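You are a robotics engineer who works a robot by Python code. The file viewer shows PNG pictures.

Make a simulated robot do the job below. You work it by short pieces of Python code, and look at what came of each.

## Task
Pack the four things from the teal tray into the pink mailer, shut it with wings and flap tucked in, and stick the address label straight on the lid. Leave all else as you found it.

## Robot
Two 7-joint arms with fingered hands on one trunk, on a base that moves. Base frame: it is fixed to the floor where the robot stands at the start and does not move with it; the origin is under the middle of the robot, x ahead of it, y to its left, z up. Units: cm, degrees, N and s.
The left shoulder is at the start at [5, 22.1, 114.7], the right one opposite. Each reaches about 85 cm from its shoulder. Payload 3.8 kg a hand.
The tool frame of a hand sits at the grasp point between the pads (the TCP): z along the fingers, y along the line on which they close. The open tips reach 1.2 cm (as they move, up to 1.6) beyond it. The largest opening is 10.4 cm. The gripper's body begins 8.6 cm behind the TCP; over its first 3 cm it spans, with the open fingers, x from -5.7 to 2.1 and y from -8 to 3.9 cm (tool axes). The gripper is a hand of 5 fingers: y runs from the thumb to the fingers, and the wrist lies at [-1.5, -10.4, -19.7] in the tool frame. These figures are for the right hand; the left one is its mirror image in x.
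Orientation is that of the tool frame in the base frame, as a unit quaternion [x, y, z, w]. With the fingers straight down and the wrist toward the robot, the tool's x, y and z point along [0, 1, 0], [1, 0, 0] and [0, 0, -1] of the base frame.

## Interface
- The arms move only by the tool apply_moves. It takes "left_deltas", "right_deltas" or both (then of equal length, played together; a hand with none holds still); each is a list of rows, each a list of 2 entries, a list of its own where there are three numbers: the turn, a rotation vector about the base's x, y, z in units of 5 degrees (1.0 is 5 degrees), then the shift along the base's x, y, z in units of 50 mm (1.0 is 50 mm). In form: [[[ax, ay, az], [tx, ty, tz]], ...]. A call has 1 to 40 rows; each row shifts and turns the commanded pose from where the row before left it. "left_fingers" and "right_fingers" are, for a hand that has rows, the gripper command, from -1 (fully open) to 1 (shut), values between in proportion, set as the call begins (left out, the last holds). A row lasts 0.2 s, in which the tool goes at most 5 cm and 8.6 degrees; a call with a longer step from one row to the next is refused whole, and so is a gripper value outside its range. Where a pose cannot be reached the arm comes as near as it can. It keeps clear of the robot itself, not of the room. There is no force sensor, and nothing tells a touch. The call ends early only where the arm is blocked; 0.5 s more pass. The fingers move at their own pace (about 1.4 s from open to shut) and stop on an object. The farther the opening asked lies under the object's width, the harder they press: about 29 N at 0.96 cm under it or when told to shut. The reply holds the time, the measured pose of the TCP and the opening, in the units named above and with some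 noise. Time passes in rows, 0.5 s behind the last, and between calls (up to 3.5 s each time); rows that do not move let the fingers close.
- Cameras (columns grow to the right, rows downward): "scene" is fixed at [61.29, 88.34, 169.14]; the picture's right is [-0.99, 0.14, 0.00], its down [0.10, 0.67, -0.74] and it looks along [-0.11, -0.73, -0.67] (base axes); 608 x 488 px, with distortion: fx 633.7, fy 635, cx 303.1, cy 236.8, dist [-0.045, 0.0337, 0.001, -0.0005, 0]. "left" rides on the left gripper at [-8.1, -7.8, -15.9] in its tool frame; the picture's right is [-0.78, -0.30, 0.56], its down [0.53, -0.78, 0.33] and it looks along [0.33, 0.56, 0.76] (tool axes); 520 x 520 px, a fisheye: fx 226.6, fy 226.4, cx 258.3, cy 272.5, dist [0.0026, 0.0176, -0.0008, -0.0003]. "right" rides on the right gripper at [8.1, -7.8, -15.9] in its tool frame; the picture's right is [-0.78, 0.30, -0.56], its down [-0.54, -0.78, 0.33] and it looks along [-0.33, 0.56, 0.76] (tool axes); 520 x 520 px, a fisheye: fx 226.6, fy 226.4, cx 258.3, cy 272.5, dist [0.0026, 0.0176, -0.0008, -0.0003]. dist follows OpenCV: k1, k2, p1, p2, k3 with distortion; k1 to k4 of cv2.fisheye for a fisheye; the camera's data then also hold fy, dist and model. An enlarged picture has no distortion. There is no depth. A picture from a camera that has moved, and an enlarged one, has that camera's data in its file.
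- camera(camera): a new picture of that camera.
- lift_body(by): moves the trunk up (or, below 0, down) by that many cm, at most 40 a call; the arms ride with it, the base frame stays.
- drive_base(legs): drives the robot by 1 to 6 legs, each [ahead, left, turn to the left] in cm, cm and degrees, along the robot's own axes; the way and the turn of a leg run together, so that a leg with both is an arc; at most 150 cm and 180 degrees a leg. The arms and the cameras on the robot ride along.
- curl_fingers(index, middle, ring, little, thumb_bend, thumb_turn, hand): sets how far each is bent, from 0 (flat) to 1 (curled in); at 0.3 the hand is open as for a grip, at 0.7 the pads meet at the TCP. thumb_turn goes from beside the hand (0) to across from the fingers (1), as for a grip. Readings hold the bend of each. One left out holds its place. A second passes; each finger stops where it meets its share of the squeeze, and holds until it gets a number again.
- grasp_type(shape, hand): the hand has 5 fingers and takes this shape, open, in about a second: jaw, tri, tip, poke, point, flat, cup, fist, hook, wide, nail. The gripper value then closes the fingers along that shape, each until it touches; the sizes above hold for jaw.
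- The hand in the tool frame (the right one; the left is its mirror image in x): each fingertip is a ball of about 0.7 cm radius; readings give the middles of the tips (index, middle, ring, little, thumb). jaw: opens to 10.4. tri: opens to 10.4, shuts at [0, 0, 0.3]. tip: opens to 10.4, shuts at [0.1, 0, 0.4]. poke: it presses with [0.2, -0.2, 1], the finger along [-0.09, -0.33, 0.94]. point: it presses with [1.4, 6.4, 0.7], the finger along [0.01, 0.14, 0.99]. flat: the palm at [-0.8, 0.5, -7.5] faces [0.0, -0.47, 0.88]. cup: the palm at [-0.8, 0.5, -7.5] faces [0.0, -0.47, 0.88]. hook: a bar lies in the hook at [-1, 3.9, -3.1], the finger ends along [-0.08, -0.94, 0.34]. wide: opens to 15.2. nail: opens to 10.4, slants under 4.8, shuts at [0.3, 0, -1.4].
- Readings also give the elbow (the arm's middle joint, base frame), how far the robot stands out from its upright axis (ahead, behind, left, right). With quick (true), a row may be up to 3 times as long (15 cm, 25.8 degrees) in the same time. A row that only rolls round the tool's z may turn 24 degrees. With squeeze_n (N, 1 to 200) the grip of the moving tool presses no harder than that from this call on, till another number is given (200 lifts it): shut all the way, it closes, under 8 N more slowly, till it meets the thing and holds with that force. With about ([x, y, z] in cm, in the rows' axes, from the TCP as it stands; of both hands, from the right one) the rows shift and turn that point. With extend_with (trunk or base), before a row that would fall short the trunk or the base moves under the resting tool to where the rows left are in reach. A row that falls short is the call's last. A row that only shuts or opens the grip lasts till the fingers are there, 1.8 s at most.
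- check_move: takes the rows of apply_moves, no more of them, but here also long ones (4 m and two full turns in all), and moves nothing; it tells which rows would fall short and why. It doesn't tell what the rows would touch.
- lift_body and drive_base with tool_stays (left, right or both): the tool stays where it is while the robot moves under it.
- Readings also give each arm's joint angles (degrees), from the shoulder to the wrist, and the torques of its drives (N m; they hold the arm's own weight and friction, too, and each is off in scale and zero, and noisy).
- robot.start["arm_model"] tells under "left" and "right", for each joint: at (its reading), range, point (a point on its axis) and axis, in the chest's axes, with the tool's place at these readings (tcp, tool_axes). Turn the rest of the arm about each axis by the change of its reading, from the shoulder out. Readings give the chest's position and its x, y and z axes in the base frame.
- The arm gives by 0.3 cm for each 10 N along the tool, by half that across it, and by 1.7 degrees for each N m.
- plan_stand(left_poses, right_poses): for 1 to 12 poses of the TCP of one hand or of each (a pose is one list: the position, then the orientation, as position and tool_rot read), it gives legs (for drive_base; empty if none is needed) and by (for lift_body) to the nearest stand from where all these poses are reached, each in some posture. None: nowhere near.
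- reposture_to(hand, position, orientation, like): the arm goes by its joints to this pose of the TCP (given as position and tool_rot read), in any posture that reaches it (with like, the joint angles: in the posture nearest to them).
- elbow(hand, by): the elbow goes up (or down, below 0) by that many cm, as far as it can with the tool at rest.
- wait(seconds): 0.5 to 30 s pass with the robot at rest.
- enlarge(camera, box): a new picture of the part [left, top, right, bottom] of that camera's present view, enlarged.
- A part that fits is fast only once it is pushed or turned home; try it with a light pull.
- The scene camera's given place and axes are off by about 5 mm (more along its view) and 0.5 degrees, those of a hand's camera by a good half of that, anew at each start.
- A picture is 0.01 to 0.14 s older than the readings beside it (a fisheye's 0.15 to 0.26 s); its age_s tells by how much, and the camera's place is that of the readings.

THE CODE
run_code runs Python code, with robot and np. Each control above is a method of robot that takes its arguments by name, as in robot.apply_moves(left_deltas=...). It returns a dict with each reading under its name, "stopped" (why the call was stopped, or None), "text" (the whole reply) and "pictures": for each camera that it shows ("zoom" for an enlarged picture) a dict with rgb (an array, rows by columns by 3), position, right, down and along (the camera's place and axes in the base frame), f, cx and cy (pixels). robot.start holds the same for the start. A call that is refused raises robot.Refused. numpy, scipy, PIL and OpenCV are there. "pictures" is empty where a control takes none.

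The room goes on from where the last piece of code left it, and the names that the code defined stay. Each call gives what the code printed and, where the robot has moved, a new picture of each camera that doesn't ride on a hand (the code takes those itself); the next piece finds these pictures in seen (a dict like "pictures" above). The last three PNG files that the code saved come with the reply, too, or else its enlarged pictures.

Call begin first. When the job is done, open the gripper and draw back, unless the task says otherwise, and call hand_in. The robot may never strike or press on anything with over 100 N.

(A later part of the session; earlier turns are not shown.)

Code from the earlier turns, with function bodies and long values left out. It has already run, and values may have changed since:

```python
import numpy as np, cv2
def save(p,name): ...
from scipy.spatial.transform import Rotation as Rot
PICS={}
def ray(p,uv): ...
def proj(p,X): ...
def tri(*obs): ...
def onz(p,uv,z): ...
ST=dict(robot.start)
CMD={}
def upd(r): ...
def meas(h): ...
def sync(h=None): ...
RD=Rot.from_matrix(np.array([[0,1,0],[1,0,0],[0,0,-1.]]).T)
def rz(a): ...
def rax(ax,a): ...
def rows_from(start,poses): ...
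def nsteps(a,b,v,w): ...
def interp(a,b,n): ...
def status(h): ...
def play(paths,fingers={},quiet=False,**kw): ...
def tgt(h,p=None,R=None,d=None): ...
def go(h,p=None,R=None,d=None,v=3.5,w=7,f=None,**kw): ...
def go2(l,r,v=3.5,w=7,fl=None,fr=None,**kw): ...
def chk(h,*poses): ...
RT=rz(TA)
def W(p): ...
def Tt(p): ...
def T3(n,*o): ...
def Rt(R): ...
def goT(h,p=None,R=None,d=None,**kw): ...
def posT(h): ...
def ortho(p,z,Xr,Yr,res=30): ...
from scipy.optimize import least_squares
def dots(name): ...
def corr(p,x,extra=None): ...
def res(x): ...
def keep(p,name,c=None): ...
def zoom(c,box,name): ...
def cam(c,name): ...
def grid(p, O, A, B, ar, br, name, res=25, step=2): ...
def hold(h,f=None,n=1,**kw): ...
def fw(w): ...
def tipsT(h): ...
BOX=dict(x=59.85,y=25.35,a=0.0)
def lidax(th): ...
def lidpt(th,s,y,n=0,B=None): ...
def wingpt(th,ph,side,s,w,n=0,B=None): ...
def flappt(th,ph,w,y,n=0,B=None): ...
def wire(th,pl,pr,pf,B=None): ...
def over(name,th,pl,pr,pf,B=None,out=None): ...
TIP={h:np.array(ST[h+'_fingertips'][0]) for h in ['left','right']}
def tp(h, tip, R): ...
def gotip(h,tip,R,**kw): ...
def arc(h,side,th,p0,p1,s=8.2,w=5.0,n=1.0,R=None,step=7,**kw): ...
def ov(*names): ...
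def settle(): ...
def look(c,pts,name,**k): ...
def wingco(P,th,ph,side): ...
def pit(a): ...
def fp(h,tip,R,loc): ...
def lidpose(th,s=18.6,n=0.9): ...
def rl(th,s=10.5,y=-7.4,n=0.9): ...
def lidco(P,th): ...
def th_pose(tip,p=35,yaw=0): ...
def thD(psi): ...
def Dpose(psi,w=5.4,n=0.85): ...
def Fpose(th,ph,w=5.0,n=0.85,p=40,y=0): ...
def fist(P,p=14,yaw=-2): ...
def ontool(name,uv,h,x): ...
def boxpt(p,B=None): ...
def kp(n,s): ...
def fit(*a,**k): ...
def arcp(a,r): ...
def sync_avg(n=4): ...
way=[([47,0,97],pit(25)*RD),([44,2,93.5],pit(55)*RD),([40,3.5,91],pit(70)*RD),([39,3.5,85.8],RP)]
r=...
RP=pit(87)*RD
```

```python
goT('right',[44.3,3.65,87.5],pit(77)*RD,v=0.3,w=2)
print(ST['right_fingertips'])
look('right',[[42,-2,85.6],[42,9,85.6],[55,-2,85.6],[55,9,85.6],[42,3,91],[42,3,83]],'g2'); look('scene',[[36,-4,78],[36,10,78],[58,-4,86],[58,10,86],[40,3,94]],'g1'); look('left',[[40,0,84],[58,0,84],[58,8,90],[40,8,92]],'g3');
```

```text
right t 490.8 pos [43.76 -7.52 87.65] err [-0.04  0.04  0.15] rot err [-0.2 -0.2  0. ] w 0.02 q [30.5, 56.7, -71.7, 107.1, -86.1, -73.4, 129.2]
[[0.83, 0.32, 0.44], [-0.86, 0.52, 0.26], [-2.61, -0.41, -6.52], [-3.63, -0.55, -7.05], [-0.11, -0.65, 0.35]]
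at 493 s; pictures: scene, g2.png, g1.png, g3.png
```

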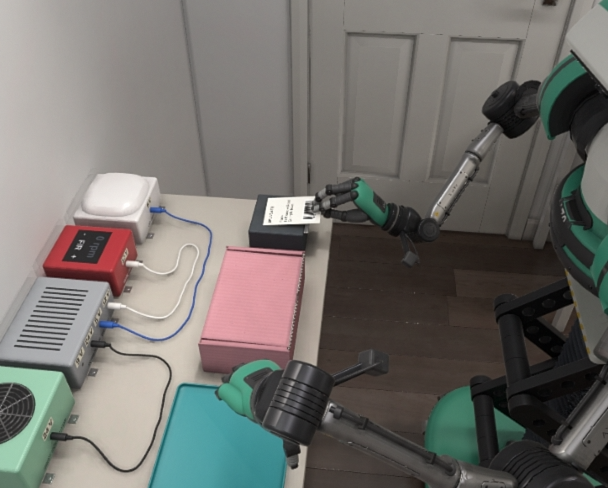

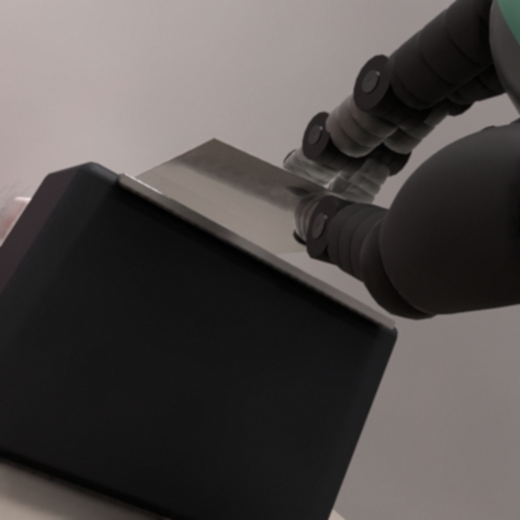

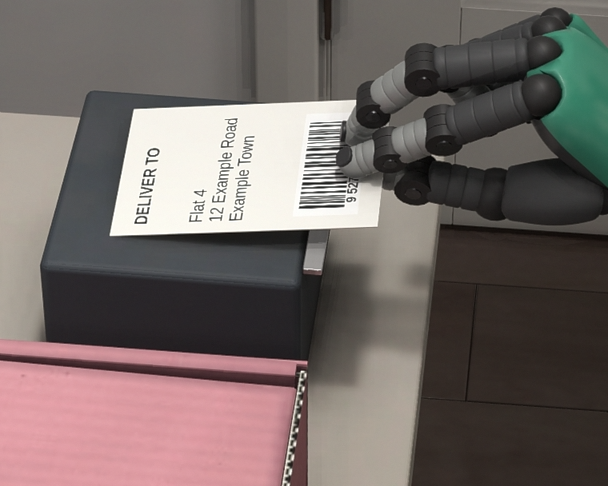

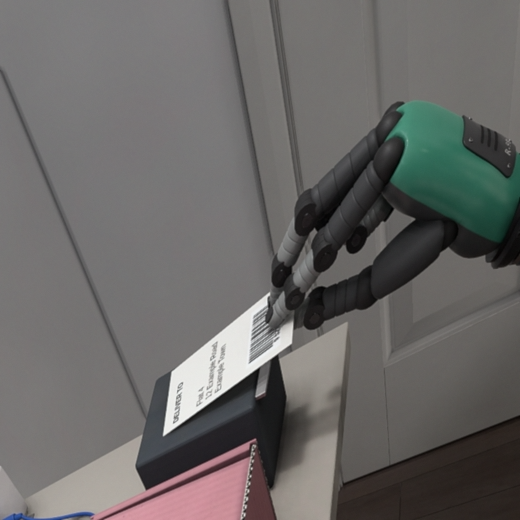

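```python
goT('right',[44.0,3.65,93],pit(77)*RD,v=0.8,w=2)
print(ST['right_fingertips'])
LP=[[42,-2,93],[42,9,93],[55,-2,90],[55,9,90],[55,9,86],[42,3,95]]
look('right',LP,'g2'); look('scene',LP+[[58,9,84]],'g1'); look('left',LP,'g3');
```

```text
right t 496.4 pos [43.46 -7.4  93.15] err [-0.05  0.08  0.15] rot err [-0.2 -0.2  0. ] w 0.02 q [33.5, 63.0, -70.5, 118.0, -79.7, -72.0, 123.3]
[[1.02, 0.29, 0.36], [-0.86, 0.52, 0.26], [-2.61, -0.41, -6.52], [-3.63, -0.55, -7.05], [-0.01, -0.65, 0.3]]
at 498 s; pictures: scene, g2.png, g1.png, g3.png
```

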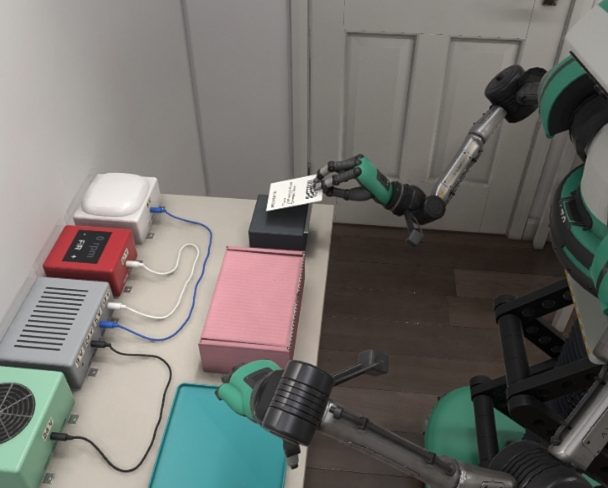

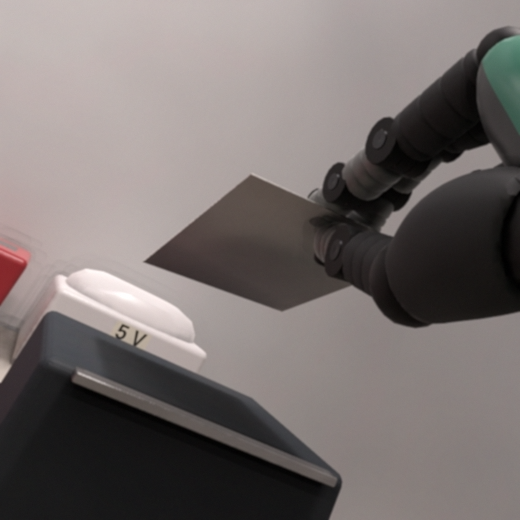

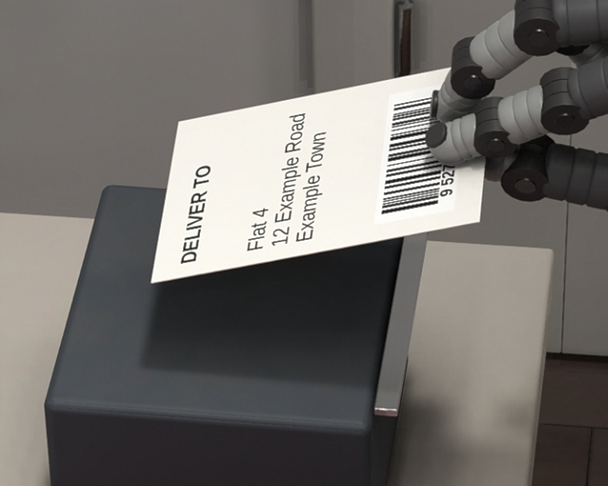

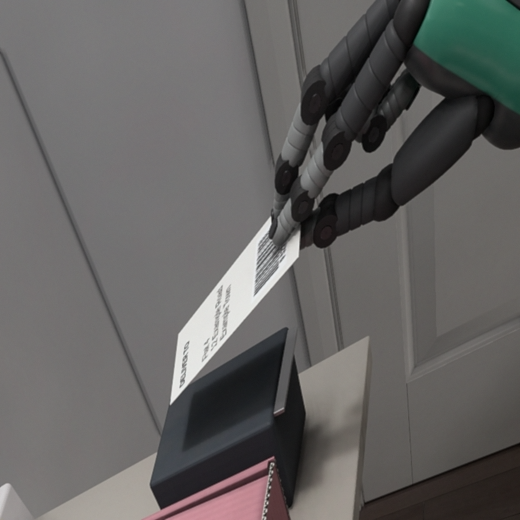

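```python
LC={'FL':[5.72,3.81,0],'FR':[5.72,-3.81,0],'NL':[-5.72,3.81,0],'NR':[-5.72,-3.81,0]}
def fitlab(obs,x0):
    def r(x):
        Rr=Rot.from_euler('ZYX',x[3:],degrees=True); o=[]
        for nm,d in obs.items():
            for k,uv in d.items():
                c,dd=ray(PICS[nm],uv); v=W(x[:3]+Rr.apply(LC[k]))-c; o+=list(v-dd*(v@dd))
        return np.array(o)
    z=least_squares(r,x0); x=z.x; Rr=Rot.from_euler('ZYX',x[3:],degrees=True)
    print('centre',x[:3].round(2),'yaw,pitch,roll',x[3:].round(1),'rms',np.sqrt(np.mean(z.fun**2)).round(2)); print({k:(x[:3]+Rr.apply(v)).round(2).tolist() for k,v in LC.items()})
    return x[:3],Rr
lp,lR=fitlab({'g1':{'FL':(151,283),'FR':(179,121),'NL':(480,221)},'g2':{'NL':(251,174),'FL':(144,262),'FR':(282,310)},'g3':{'FL':(170,403),'FR':(178,334),'NL':(298,258)}},[48,3.5,91,0,20,0])
T3('IP',('g1',(522,181)),('g2',(335,250)),('g3',(325,229))); print(tipsT('right')[[0,1,4]])
look('scene',[[45,13,86],[45,39,78],[62,13,86],[62,39,78]],'b1'); look('left',[[45,14,86],[45,38,78],[61,14,86],[61,38,78]],'b2');
```

```text
centre [48.58  3.55 91.36] yaw,pitch,roll [-1.5 18.8 -7.1] rms 0.07
{'FL': [53.94, 7.19, 89.07], 'FR': [54.05, -0.38, 89.97], 'NL': [43.11, 7.47, 92.75], 'NR': [43.23, -0.1, 93.65]}
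IP T [41.96  4.14 91.86] [0.1, 0.24, 0.15]
[[44.37  4.5  93.3 ]
 [44.45  2.83 93.51]
 [44.09  3.7  92.43]]
at 501 s; pictures: b1.png, b2.png
```

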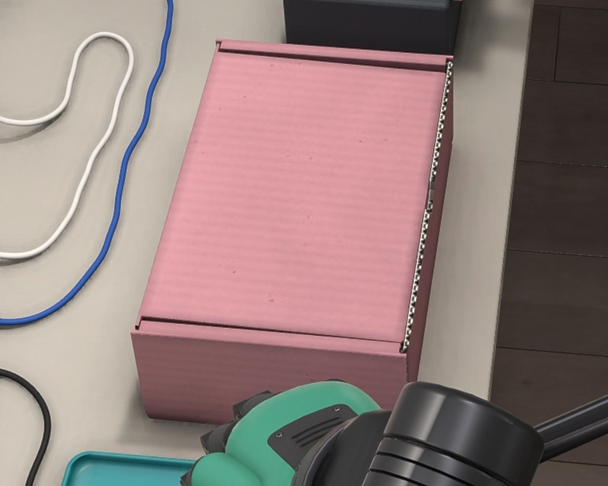

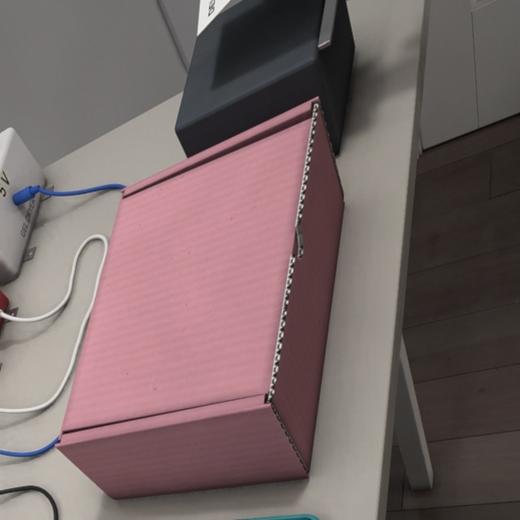

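```python
fit({'b1':{'FLt':(406,354),'BLt':(131,332),'FRt':(454,56),'BRt':(217,41),'BLb':(148,417)},
     'b2':{'FLt':(270,405),'BLt':(55,445),'FRt':(318,97),'BRt':(122,189),'FLb':(309,478),'BLb':(113,499)}},free=['x','y','a'],th=0,pf=90,b=0)
for n,a,b in [('FLt',(406,354),(270,405)),('BLt',(131,332),(55,445)),('FRt',(454,56),(318,97)),('BRt',(217,41),(122,189)),('lid BL',(141,317),(62,433))]: T3(n,('b1',a),('b2',b))
def grab(lp,lR):
    global LOFF,LROT
    p,Rr=CMD['right']; LOFF=Rr.inv().apply(W(lp)-p); LROT=Rr.inv()*(RT*lR)
grab(lp,lR)
def labpose(zfar,pitch,xfar=-1.6):
    Rl=Rot.from_euler('ZYX',[BOX['a'],pitch,0],degrees=True); c=boxpt([xfar,0,zfar])-Rl.apply([5.72,0,0])
    Rh=RT*Rl*LROT.inv(); return (W(c)-Rh.apply(LOFF),Rh)
a=labpose(90,16); b=labpose(88,16)
r=chk('right',(CMD['right'][0]+[0,0,1],CMD['right'][1]),a,b,labpose(86.1,16),labpose(85.2,16)); assert 'every row' in r['text']
goT('left',[50,52,96],rz(-60)*RD)
upd(robot.grasp_type(shape='poke',hand='left'))
goT('right',d=[0,0,1]); go('right',*a,v=2,w=3); go('right',*b,v=0.8)
LP=[[45,20,90],[45,32,90],[61,20,86],[61,32,86],[44,26,94],[45,14,86],[61,38,86]]
look('scene',LP,'g1'); look('left',LP,'g3'); look('right',[[47,22,92],[47,30,92],[59,22,88],[59,30,88],[46,26,85]],'g2');
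```

```text
{'x': 60.64, 'y': 26.19, 'a': -0.59, 'th': 0, 'pl': 95.65, 'pr': 91.91, 'pf': 90, 'b': 0} rms 0.05
FLt T [45.79 38.05 86.01] [0.01, 0.01]
BLt T [60.98 37.83 85.8 ] [0.05, 0.05]
FRt T [45.54 14.78 86.09] [0.04, 0.04]
BRt T [60.6  14.64 85.95] [0.09, 0.09]
lid BL T [60.66 36.83 85.78] [0.02, 0.02]
every row is in reach
right fingertips at the last pose, as now bent (base frame): [[54.5, 13.9, 88.6], [54.1, 12.1, 88.7], [46.9, 12.3, 88.8], [46.1, 11.4, 88.6], [54.0, 13.2, 87.5]]
left t 503.6 pos [61.48 37.88 95.83] err [ 0.05  0.06 -0.17] rot err [ 0.3  0.3 -0.2] w 9.66 q [54.2, 32.2, -8.7, 81.2, 65.5, -100.2, -44.6]
right t 506.0 pos [43.42 -7.36 94.24] err [-0.09  0.12  0.24] rot err [-0.2 -0.1 -0. ] w 0.02 q [33.7, 64.0, -69.8, 119.7, -78.6, -71.5, 122.3]
right t 508.8 pos [54.02 13.1  93.24] err [ 0.11 -0.11  0.25] rot err [ 0.1 -0.   0. ] w 0.02 q [40.9, 17.3, -73.4, 91.2, -82.5, -75.5, 109.8]
right t 509.9 pos [53.81 13.05 91.2 ] err [-0.1  -0.16  0.21] rot err [0.1 0.  0.1] w 0.02 q [40.0, 16.6, -74.3, 88.1, -84.2, -76.2, 112.7]
at 510 s; pictures: scene, g1.png, g3.png, g2.png
```

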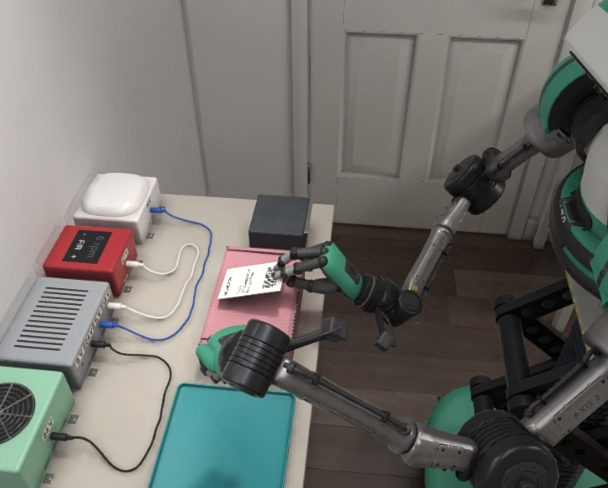

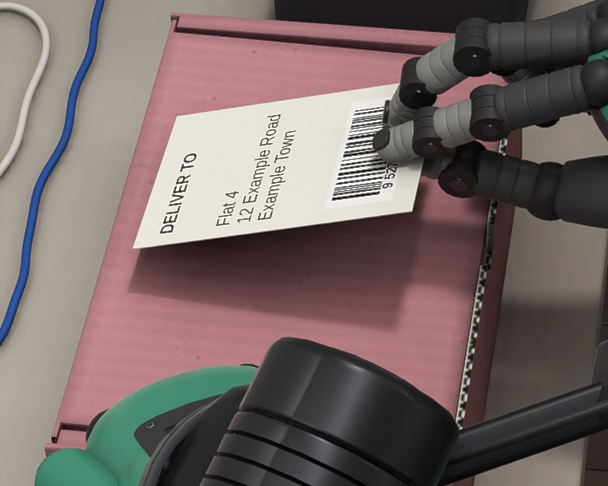

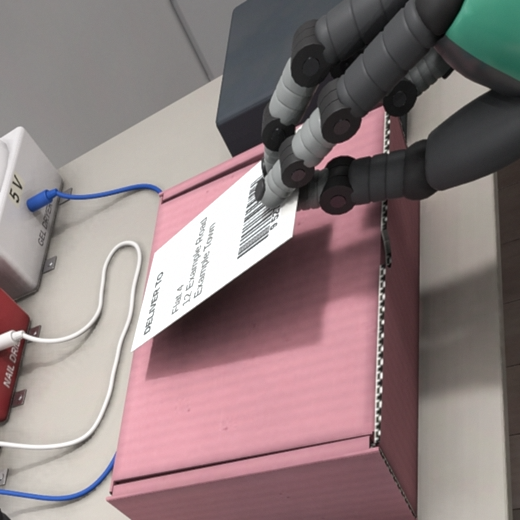

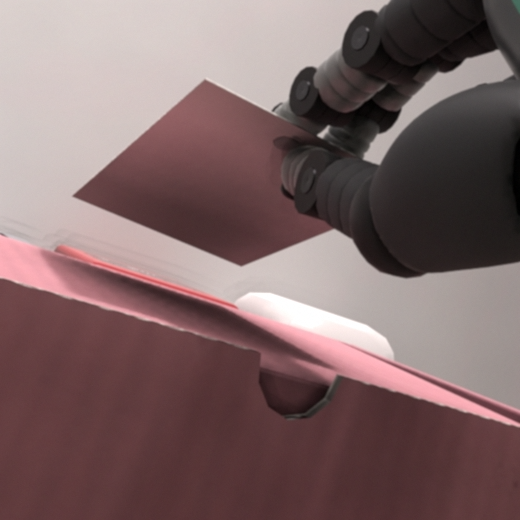

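```python
lp,lR=fitlab({'g1':{'FL':(133,248),'FR':(177,116),'NL':(412,211)},'g2':{'NL':(206,78),'FL':(73,196),'FR':(242,265)},'g3':{'FL':(132,351),'FR':(152,258),'NL':(294,235)}},[53.5,26,89.5,0,16,0])
T3('IP',('g1',(457,182)),('g2',(307,181)),('g3',(338,198))); print(tipsT('right')[[0,1,4]])
print('box yaw from corners',np.degrees(np.arctan2(45.54-45.79,38.05-14.78)),np.degrees(np.arctan2(60.6-60.98,37.83-14.64)),np.degrees(np.arctan2(37.83-38.05,15.2)),np.degrees(np.arctan2(14.64-14.78,15.1)))
print(ST['left_fingertips'])
```

```text
centre [53.59 26.17 89.47] yaw,pitch,roll [-0.1 17.4  3.3] rms 0.1
{'FL': [59.12, 29.96, 87.97], 'FR': [58.97, 22.35, 87.55], 'NL': [48.2, 29.99, 91.39], 'NR': [48.05, 22.38, 90.97]}
IP T [46.9  26.9  89.78] [0.08, 0.32, 0.24]
[[49.47 27.04 91.58]
 [49.34 25.2  91.42]
 [48.94 26.19 90.51]]
box yaw from corners -0.6155304606224146 -0.9387860199808733 -0.829223118533728 -0.5312039271868867
[[-0.19, 0.07, 0.34], [0.94, -0.28, -4.76], [2.44, -0.68, -5.55], [3.81, -0.85, -6.21], [-0.59, -0.27, -4.14]]
at 510 s; pictures: none, as the robot has not moved
```

```python
grab(lp,lR); BOX['a']=-0.7; BOX['y']=26.22
go('right',*labpose(86.6,17),v=0.5,w=1.5)
go('right',*labpose(85.85,16.5),v=0.2,w=1)
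goT('right',d=[-0.15,0,-0.6],v=0.15)
look('scene',LP,'g1'); look('left',LP,'g3'); look('right',[[47,22,89],[47,30,89],[59,22,86],[59,30,86],[46,26,84]],'g2');
```

```text
right t 511.2 pos [53.97 13.17 89.89] err [ 0.04 -0.22  0.13] rot err [0.3 0.1 0.2] w 0.02 q [40.2, 16.5, -75.5, 85.7, -85.6, -75.6, 112.8]
right t 512.5 pos [53.9  13.22 89.15] err [-0.   -0.18  0.23] rot err [0.2 0.1 0.1] w 0.02 q [39.9, 16.1, -75.9, 83.9, -86.8, -76.2, 114.5]
right t 513.7 pos [53.79 13.32 88.63] err [ 0.03 -0.12  0.31] rot err [ 0.2 -0.   0. ] w 0.02 q [39.7, 15.7, -76.2, 82.9, -87.2, -76.6, 115.3]
at 514 s; pictures: scene, g1.png, g3.png, g2.png
```

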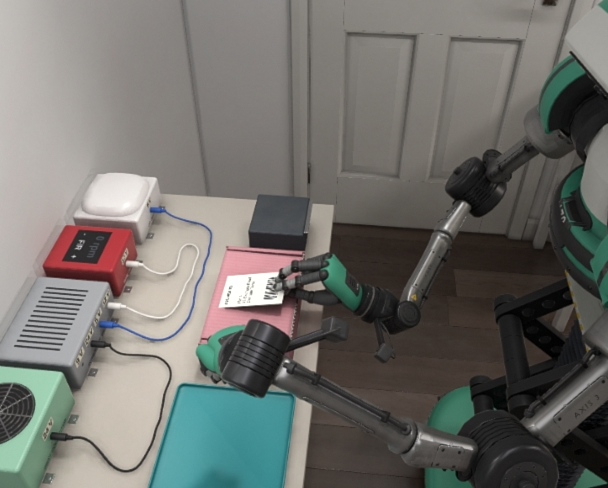

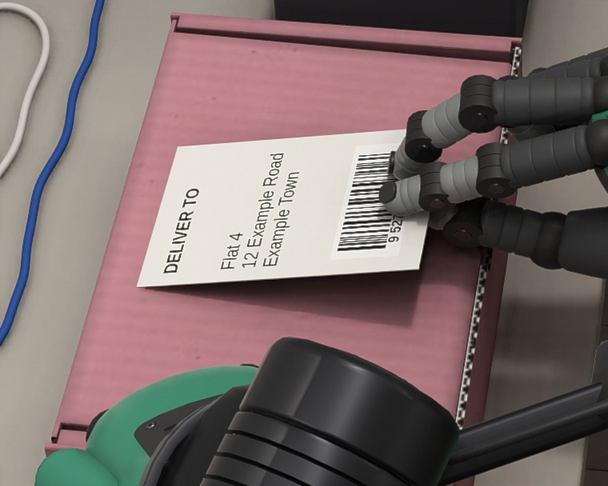

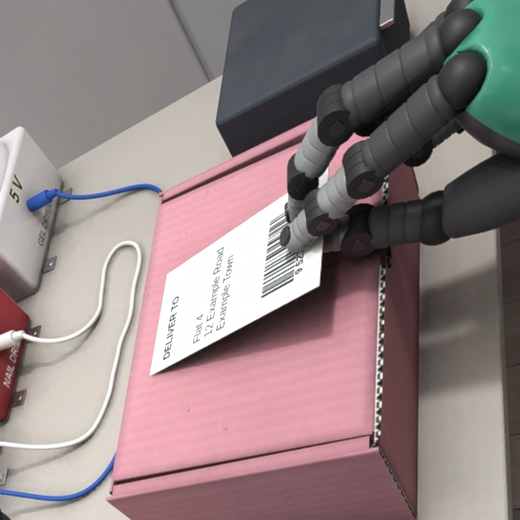

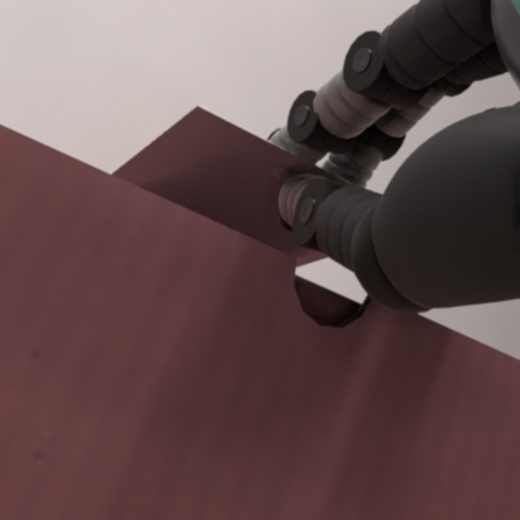

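```python
lp,lR=fitlab({'g1':{'FL':(136,286),'FR':(178,147),'NL':(419,269)},'g2':{'NL':(198,105)},'g3':{'FL':(150,375),'FR':(169,272),'NL':(321,286)}},[53.5,26,87.5,0,14,0])
PK=np.array([-0.19,0.07,0.34]); RK=rz(-45)*RD
def pk(P,R=None): return fp('left',P,RK if R is None else R,PK)
c=lp+lR.apply([4.5,0,0]); print(c)
way=[pk([55,40,94]),pk([c[0],c[1],91]),pk(c+[0,0,1.6]),pk(c+[0,0,0.35])]
r=chk('left',*way); assert 'every row' in r['text']
for w_,v in zip(way,(3,2.5,1,0.25)): go('left',*w_,v=v)
print(ST['left_fingertips'][0],tipsT('left')[0])
look('scene',LP,'g1'); look('left',[[47,20,89],[47,32,89],[60,20,86],[60,32,86]],'g3');
```

```text
centre [53.42 26.32 87.22] yaw,pitch,roll [-1.7 12.7 -0.1] rms 0.06
{'FL': [59.11, 29.96, 85.95], 'FR': [58.89, 22.34, 85.97], 'NL': [47.96, 30.29, 88.47], 'NR': [47.73, 22.68, 88.49]}
[57.81143056 26.18393298 86.22660818]
every row is in reach
left fingertips at the last pose, as now bent (base frame): [[62.5, 10.9, 86.6], [63.3, 11.8, 91.6], [64.4, 13.0, 92.4], [65.5, 13.8, 93.1], [62.0, 11.1, 91.0]]
left t 515.7 pos [63.48 25.25 94.19] err [ 0.09  0.14 -0.15] rot err [ 0.2  0.1 -0. ] w 0.0 q [57.9, 19.9, -19.2, 79.6, 49.0, -88.6, -23.6]
left t 517.4 pos [62.64 10.97 91.47] err [-0.01 -0.06  0.13] rot err [ 0.4 -0.  -0.1] w 0.0 q [66.3, 7.8, -35.4, 64.8, 45.3, -75.9, -14.4]
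left t 518.8 pos [62.69 10.99 88.23] err [ 0.04 -0.04  0.06] rot err [ 0.1  0.  -0.1] w 0.0 q [63.6, 7.8, -35.8, 63.9, 44.7, -72.6, -15.6]
left t 520.2 pos [62.74 11.02 87.56] err [ 0.09 -0.01  0.64] rot err [-0.2 -0.2 -0.1] w 0.0 q [63.0, 7.7, -35.8, 63.2, 44.6, -71.3, -16.3]
[-0.18, -0.05, 0.3] [57.82 26.29 87.26]
at 521 s; pictures: scene, g1.png, g3.png
```

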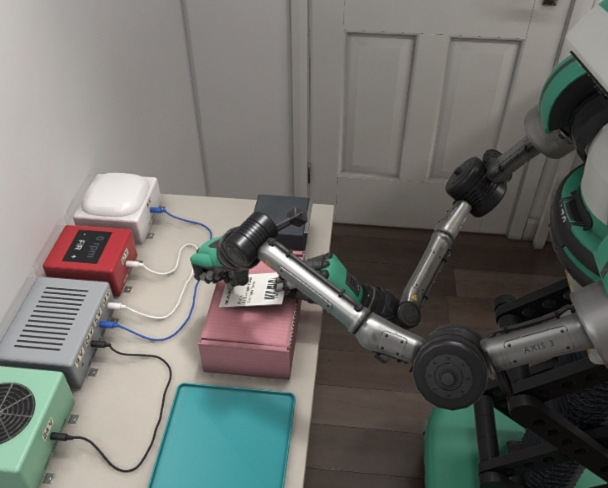

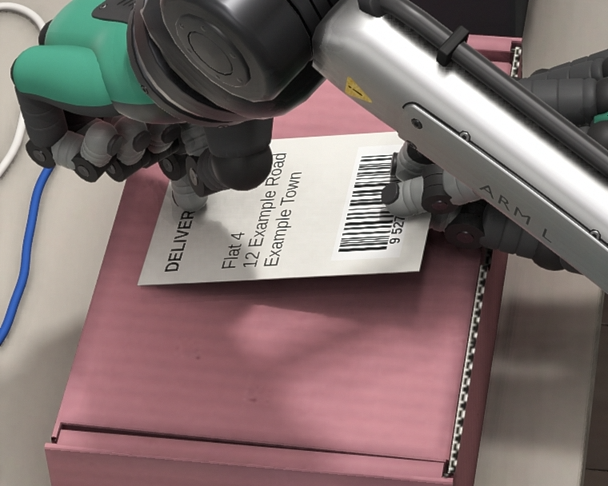

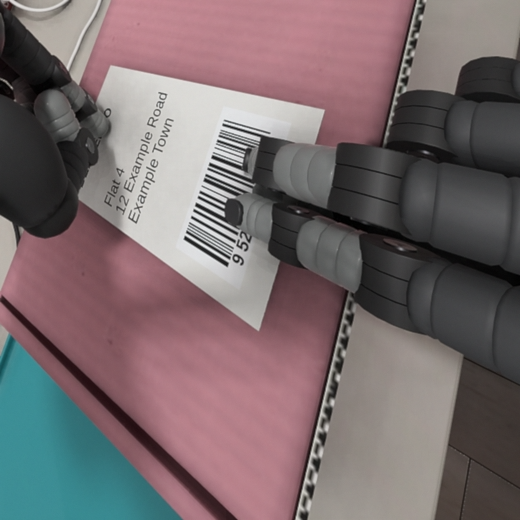

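```python
goT('left',d=[0,0,0.12],v=0.2)
upd(robot.curl_fingers(hand='right',index=0.52,middle=0.52)); upd(robot.wait(seconds=1.5)); print(ST['right_fingertips'])
look('left',[[47,20,89],[47,32,89],[60,20,86],[60,32,86]],'g2')
goT('right',d=[-1.2,0,0.05],v=0.15)
goT('right',d=[-2.2,0,0.1],v=0.3)
status('left')
look('scene',LP,'g1'); look('left',[[45,20,87],[45,32,87],[60,20,86],[60,32,86]],'g3');
```

```text
left t 521.2 pos [62.7  11.05 87.59] err [0.05 0.02 0.55] rot err [-0.2 -0.3 -0.1] w 0.0 q [62.9, 7.8, -35.8, 63.4, 44.6, -71.3, -16.2]
[[0.86, 1.84, 0.72], [-0.78, 2.9, 0.43], [-2.61, -0.41, -6.52], [-3.63, -0.55, -7.05], [0.17, -0.81, 0.24]]
right t 526.9 pos [52.49 13.61 88.66] err [-0.11 -0.13  0.29] rot err [0.1 0.  0.2] w 2.05 q [38.5, 16.7, -76.5, 85.3, -87.7, -77.3, 114.0]
right t 529.0 pos [50.4  14.05 88.71] err [-0.07 -0.24  0.24] rot err [0.2 0.1 0.1] w 2.36 q [37.4, 18.3, -78.5, 89.2, -87.9, -79.7, 112.0]
left t 529.0 pos [62.64 11.23 87.24] err [-0.01  0.2   0.2 ] rot err [ 0.1  0.  -0. ] w 0.0 q [62.7, 7.8, -35.9, 63.3, 44.5, -71.4, -16.3]
at 529 s; pictures: scene, g2.png, g1.png, g3.png
```

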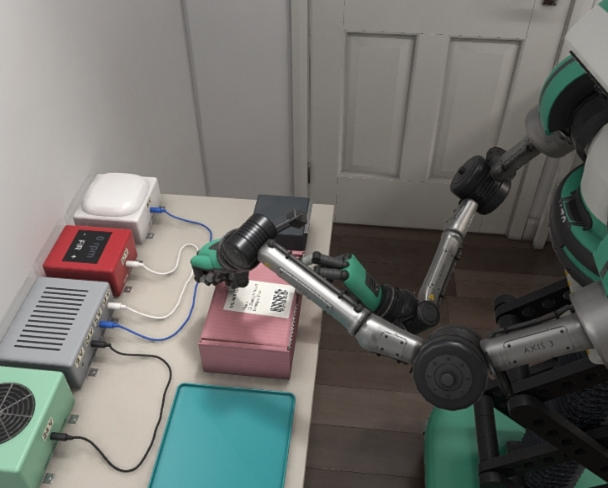

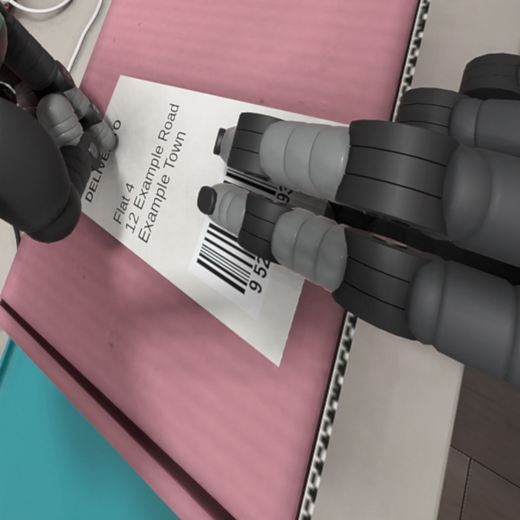

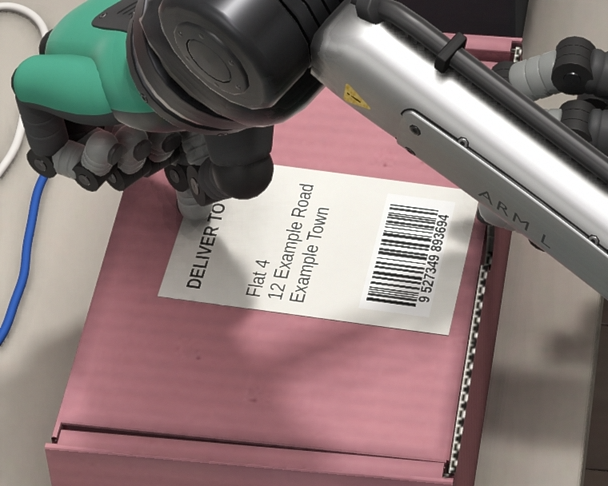

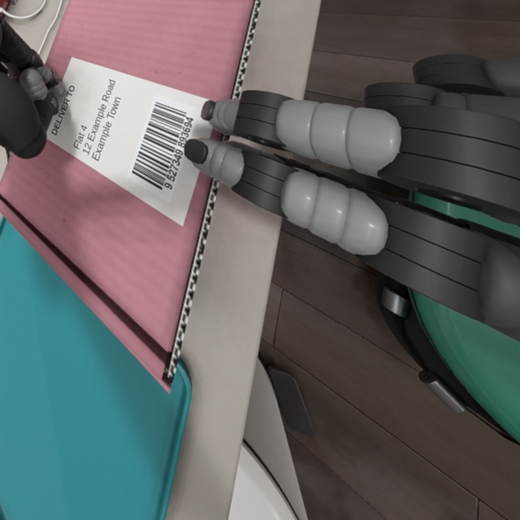

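```python
goT('right',d=[-5,0,0.5],v=1.5)
goT('right',[39,10,90],pit(72)*RD,v=2.5)
goT('left',d=[0,0,3],v=0.7)
goT('left',[55,44,95],rz(-60)*RD)
LID=[[45,14,86],[45,39,86],[61,14,86],[61,39,86]]
look('scene',LID,'g1'); look('left',LID,'g3'); grid('g3',[0,0,85.8],[0,-1,0],[1,0,0],(-39,-13),(44,62),'g2',res=28,step=1);
```

```text
right t 530.8 pos [45.6  15.48 89.27] err [-0.02 -0.06  0.3 ] rot err [ 0.1 -0.2  0.1] w 3.56 q [33.1, 20.9, -80.5, 97.1, -91.2, -83.2, 107.4]
right t 532.7 pos [40.41 -0.41 90.11] err [ 0.15 -0.33  0.11] rot err [-0.1  0.1  0. ] w 3.86 q [30.5, 56.4, -76.3, 122.7, -79.4, -76.8, 112.3]
left t 534.2 pos [62.48 11.11 90.19] err [-0.17  0.08  0.15] rot err [ 0.  -0.1 -0. ] w 0.0 q [64.9, 7.9, -35.3, 64.8, 44.9, -74.7, -15.0]
left t 536.0 pos [64.42 28.97 95.14] err [0.16 0.14 0.14] rot err [-0.1 -0.1 -0.1] w 0.0 q [63.8, 26.3, -23.0, 70.6, 65.0, -90.2, -41.3]
at 537 s; pictures: scene, g1.png, g3.png, g2.png
```

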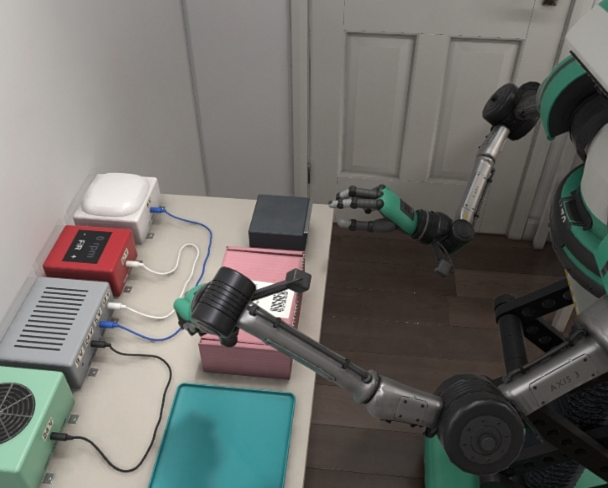

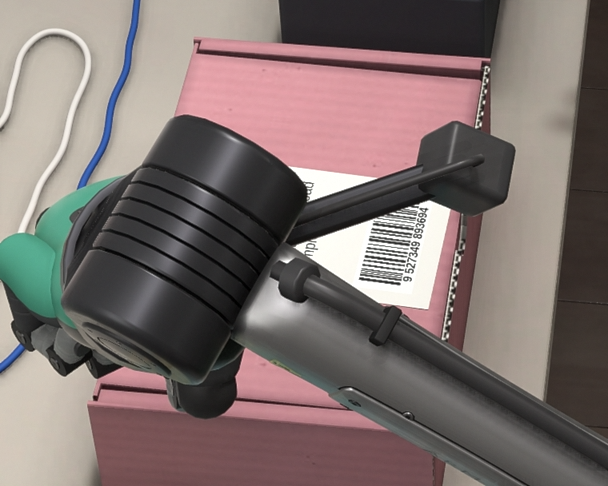

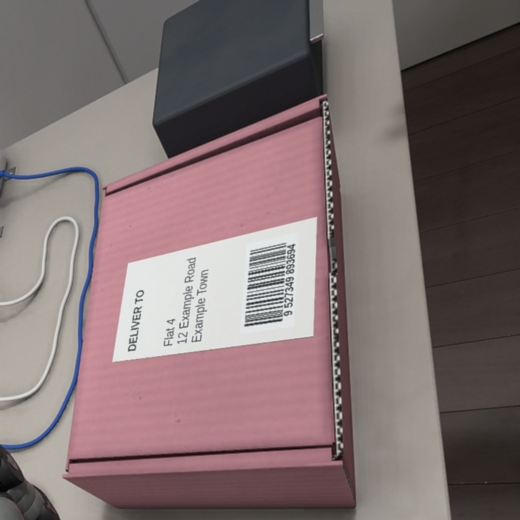

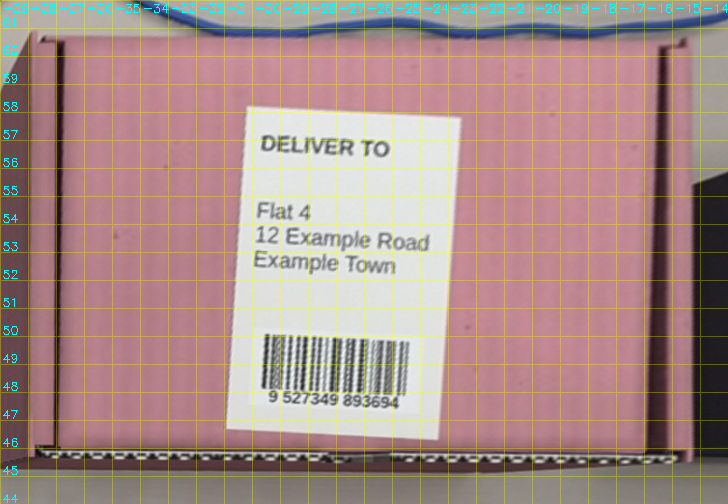

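```python
def labmeas(name,z=85.8):
    im=ortho(name,z,(44,62),(13,39),res=40); hsv=cv2.cvtColor(im,cv2.COLOR_RGB2HSV)
    m=((hsv[...,1]<45)&(hsv[...,2]>130)).astype(np.uint8); m[:int(2*40)]=0; m[int(15.9*40):]=0; m[:,:5*40]=0; m[:,20*40:]=0
    m=cv2.morphologyEx(m,cv2.MORPH_OPEN,np.ones((3,3),np.uint8))
    c=max(cv2.findContours(m,cv2.RETR_EXTERNAL,cv2.CHAIN_APPROX_NONE)[0],key=cv2.contourArea)
    (u,v),(w,h),a=cv2.minAreaRect(c); a=(a+45)%90-45
    print('label centre',round(62-v/40,2),round(39-u/40,2),'size',round(w/40,2),round(h/40,2),'yaw',round(-a,2))
labmeas('g3')
cs=[Tt(onz('g3',uv,85.95)) for uv in [(343,462),(63,476),(104,189),(326,95)]]; print(cs)
print('box yaw',np.degrees(np.arctan2(cs[3][0]-cs[0][0],cs[0][1]-cs[3][1])),np.degrees(np.arctan2(cs[2][0]-cs[1][0],cs[1][1]-cs[2][1])),np.degrees(np.arctan2(cs[1][1]-cs[0][1],cs[1][0]-cs[0][0])),np.degrees(np.arctan2(cs[2][1]-cs[3][1],cs[2][0]-cs[3][0])))
upd(robot.grasp_type(shape='point',hand='left')); upd(robot.curl_fingers(hand='left',index=0.12,thumb_bend=1.0,thumb_turn=0.6))
way=[([42,4,94],pit(60)*RD),([48,2,97],pit(25)*RD),([54,6,96],rz(40)*RD),([57,15,92],rz(55)*RD),([57.5,18,89],rz(55)*RD)]
r=chk('right',*[(W(p),RT*R) for p,R in way],(W([57.5,18,86.8]),RT*rz(55)*RD))
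```

```text
label centre 52.27 26.75 size 7.76 11.68 yaw -3.64
[array([45.66, 37.93, 85.95]), array([60.72, 37.89, 85.95]), array([60.4 , 14.9 , 85.95]), array([45.53, 14.63, 85.95])]
box yaw -0.31967270595730063 -0.7974539157344324 -0.15217966741420086 1.0402260066826938
every row is in reach
right fingertips at the last pose, as now bent (base frame): [[62.9, 6.2, 86.4], [63.1, 4.0, 86.5], [61.5, 0.6, 93.5], [62.1, -0.3, 94.0], [59.5, 2.5, 86.7]]
at 539 s; pictures: scene
```

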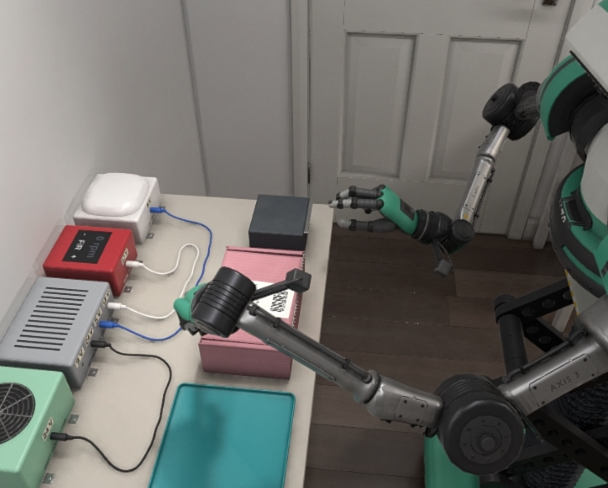

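```python
upd(robot.grasp_type(shape='tri',hand='right'))
hold('right',fw(0.9),squeeze_n=30)
for p,R in way: goT('right',p,R,v=2.5)
goT('right',[57.5,18,86.5],v=0.5)
upd(robot.wait(seconds=1)); TIP['left']=np.array(ST['left_fingertips'][0]); print(TIP['left'])
RL=rz(-80)*pit(-12)*RD
r=chk('left',tp('left',[48.3,34,91],RL),tp('left',[48.3,27.3,88],RL),tp('left',[48.3,27.3,86],RL)); assert 'every row' in r['text']
gotip('left',[48.3,34,91],RL); gotip('left',[48.3,27.3,88],RL,v=2); gotip('left',[48.3,27.3,86.7],RL,v=0.5)
print(ST['left_fingertips'][0],tipsT('left')[0])
gotip('left',[48.3,27.3,86.0],RL,v=0.2); print(ST['left_fingertips'][0],tipsT('left')[0])
LB=[[46,22,86],[46,31,86],[59,22,86],[59,31,86]]
look('left',LB,'g2')
gotip('left',[48.3,26.7,86.0],RL,v=0.12); print(ST['left_fingertips'][0],tipsT('left')[0])
look('left',LB,'g3'); look('scene',LID,'g1')
grid('g2',[0,0,85.8],[0,-1,0],[1,0,0],(-35,-13),(44,62),'g2o',res=28,step=1);grid('g3',[0,0,85.8],[0,-1,0],[1,0,0],(-35,-13),(44,62),'g3o',res=28,step=1);
```

```text
right t 542.5 pos [40.43 -0.37 90.09] err [ 0.17 -0.29  0.09] rot err [-0.1  0.1 -0.1] w 0.96 q [30.5, 56.2, -76.3, 122.6, -79.4, -76.9, 112.2]
right t 543.7 pos [41.59 -6.89 94.2 ] err [-0.07 -0.25  0.2 ] rot err [ 0.2  0.  -0. ] w 0.89 q [35.2, 72.7, -67.2, 133.9, -54.1, -65.5, 109.9]
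right t 545.5 pos [ 46.91 -10.22  97.21] err [-0.06 -0.14  0.21] rot err [-0.  -0.1 -0.1] w 0.89 q [61.4, 69.4, -58.3, 126.3, 24.4, -60.2, 65.8]
right t 547.3 pos [53.81 -7.83 96.33] err [ 0.03 -0.12  0.33] rot err [ 0.3 -0.  -0. ] w 0.89 q [79.1, 46.2, -60.7, 84.0, 80.4, -66.7, -8.1]
right t 548.7 pos [5.904e+01 1.000e-02 9.242e+01] err [ 0.1  -0.24  0.42] rot err [ 0.2  0.2 -0.2] w 0.89 q [81.0, 28.8, -64.3, 65.7, 84.5, -65.1, -25.5]
right t 549.6 pos [60.12  2.79 89.34] err [-0.06 -0.24  0.34] rot err [ 0.1 -0.  -0.1] w 0.89 q [79.0, 24.6, -65.5, 63.0, 82.0, -61.6, -24.8]
right t 550.9 pos [60.07  2.89 87.28] err [-0.11 -0.14  0.78] rot err [ 0.2 -0.4 -0.1] w 0.94 q [77.0, 24.0, -65.6, 61.7, 81.4, -59.6, -26.3]
[-1.01  8.3  -1.08]
every row is in reach
left fingertips at the last pose, as now bent (base frame): [[53.6, 14.4, 86.1], [56.2, 22.1, 92.4], [57.7, 22.1, 93.0], [58.9, 21.9, 93.4], [52.7, 18.6, 89.4]]
left t 553.7 pos [56.91 29.26 91.96] err [-0.03  0.2   0.29] rot err [-0.2 -0.1 -0. ] w 3.96 q [60.1, 29.0, -30.6, 81.7, 68.1, -100.6, -48.5]
left t 554.9 pos [55.35 22.64 88.59] err [ 0.09  0.06 -0.08] rot err [-0.1  0.   0. ] w 3.96 q [59.2, 22.2, -35.3, 80.3, 63.3, -95.9, -44.4]
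left t 555.8 pos [55.46 22.83 87.4 ] err [0.2  0.25 0.03] rot err [-0.2 -0.1 -0. ] w 3.96 q [58.2, 22.2, -35.6, 79.8, 62.9, -94.5, -45.3]
[-1.01, 8.3, -1.08] [48.43 27.6  86.75]
left t 557.1 pos [55.29 22.55 86.84] err [ 0.03 -0.03  0.17] rot err [-0.5  0.   0. ] w 3.89 q [57.6, 22.2, -35.7, 79.6, 62.8, -93.7, -45.7]
[-0.94, 8.14, -1.08] [48.38 27.44 86.28]
left t 559.0 pos [55.22 22.27 86.84] err [0.11 0.28 0.17] rot err [-0.4  0.   0. ] w 4.05 q [57.7, 21.7, -36.0, 79.4, 62.4, -93.6, -45.3]
[-0.87, 8.42, -1.18] [48.5  26.88 86.3 ]
at 560 s; pictures: scene, g1.png, g2o.png, g3o.png
```

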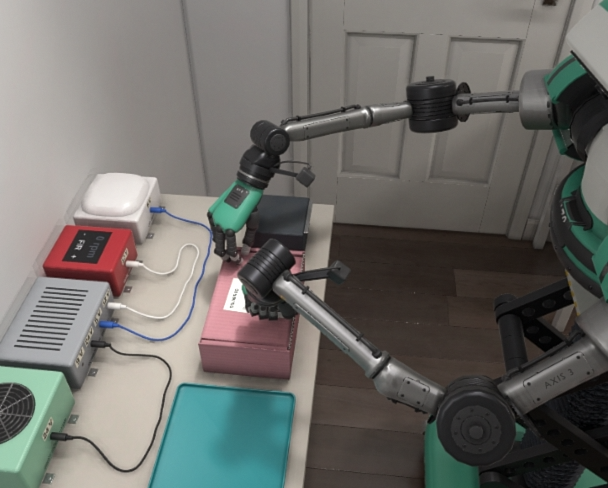

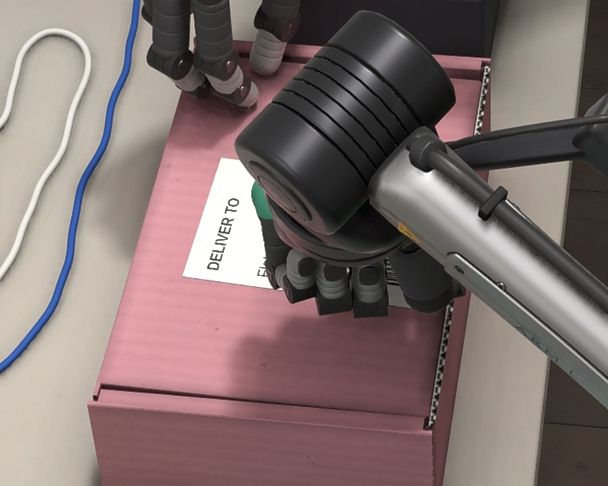

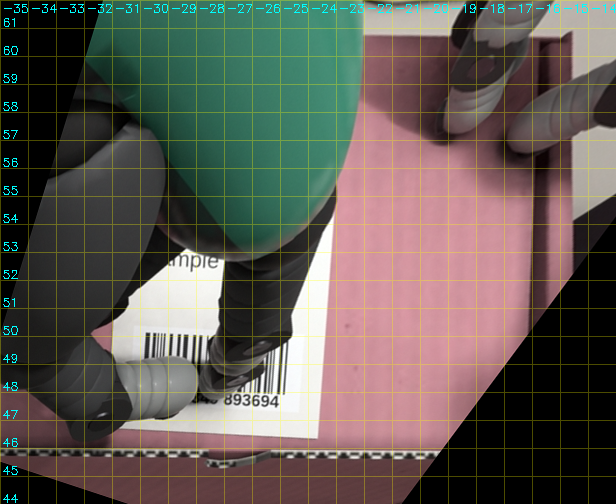

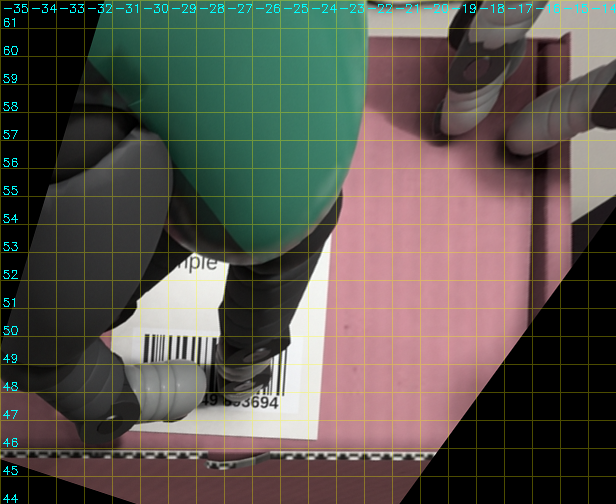

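```python
gotip('left',[48.3,26.7,85.65],RL,v=0.15); print(ST['left_fingertips'][0],tipsT('left')[0],ST['left_joint torques'])
gotip('left',[48.3,25.9,85.65],RL,v=0.12); print(ST['left_fingertips'][0],tipsT('left')[0],ST['left_joint torques'])
look('left',LB,'g3'); look('scene',LID,'g1'); grid('g3',[0,0,85.8],[0,-1,0],[1,0,0],(-35,-13),(44,62),'g3o',res=28,step=1);
```

```text
left t 560.5 pos [55.15 22.09 86.45] err [0.04 0.1  0.13] rot err [-0.4  0.   0. ] w 4.3 q [57.5, 21.5, -36.2, 79.2, 62.2, -93.2, -45.5]
[-0.84, 8.89, -1.61] [48.6  26.15 86.24] [13.7, -0.22, 5.32, 3.91, 0.38, 0.31, -0.06]
left t 562.4 pos [54.99 21.32 86.5 ] err [0.08 0.1  0.18] rot err [-0.5 -0.1 -0. ] w 4.37 q [57.7, 20.7, -36.6, 79.0, 61.8, -92.9, -44.9]
[-0.86, 8.87, -1.68] [48.62 25.37 86.38] [14.82, -0.29, 4.98, 3.84, 0.27, 0.12, 0.05]
at 563 s; pictures: scene, g3.png, g1.png, g3o.png
```

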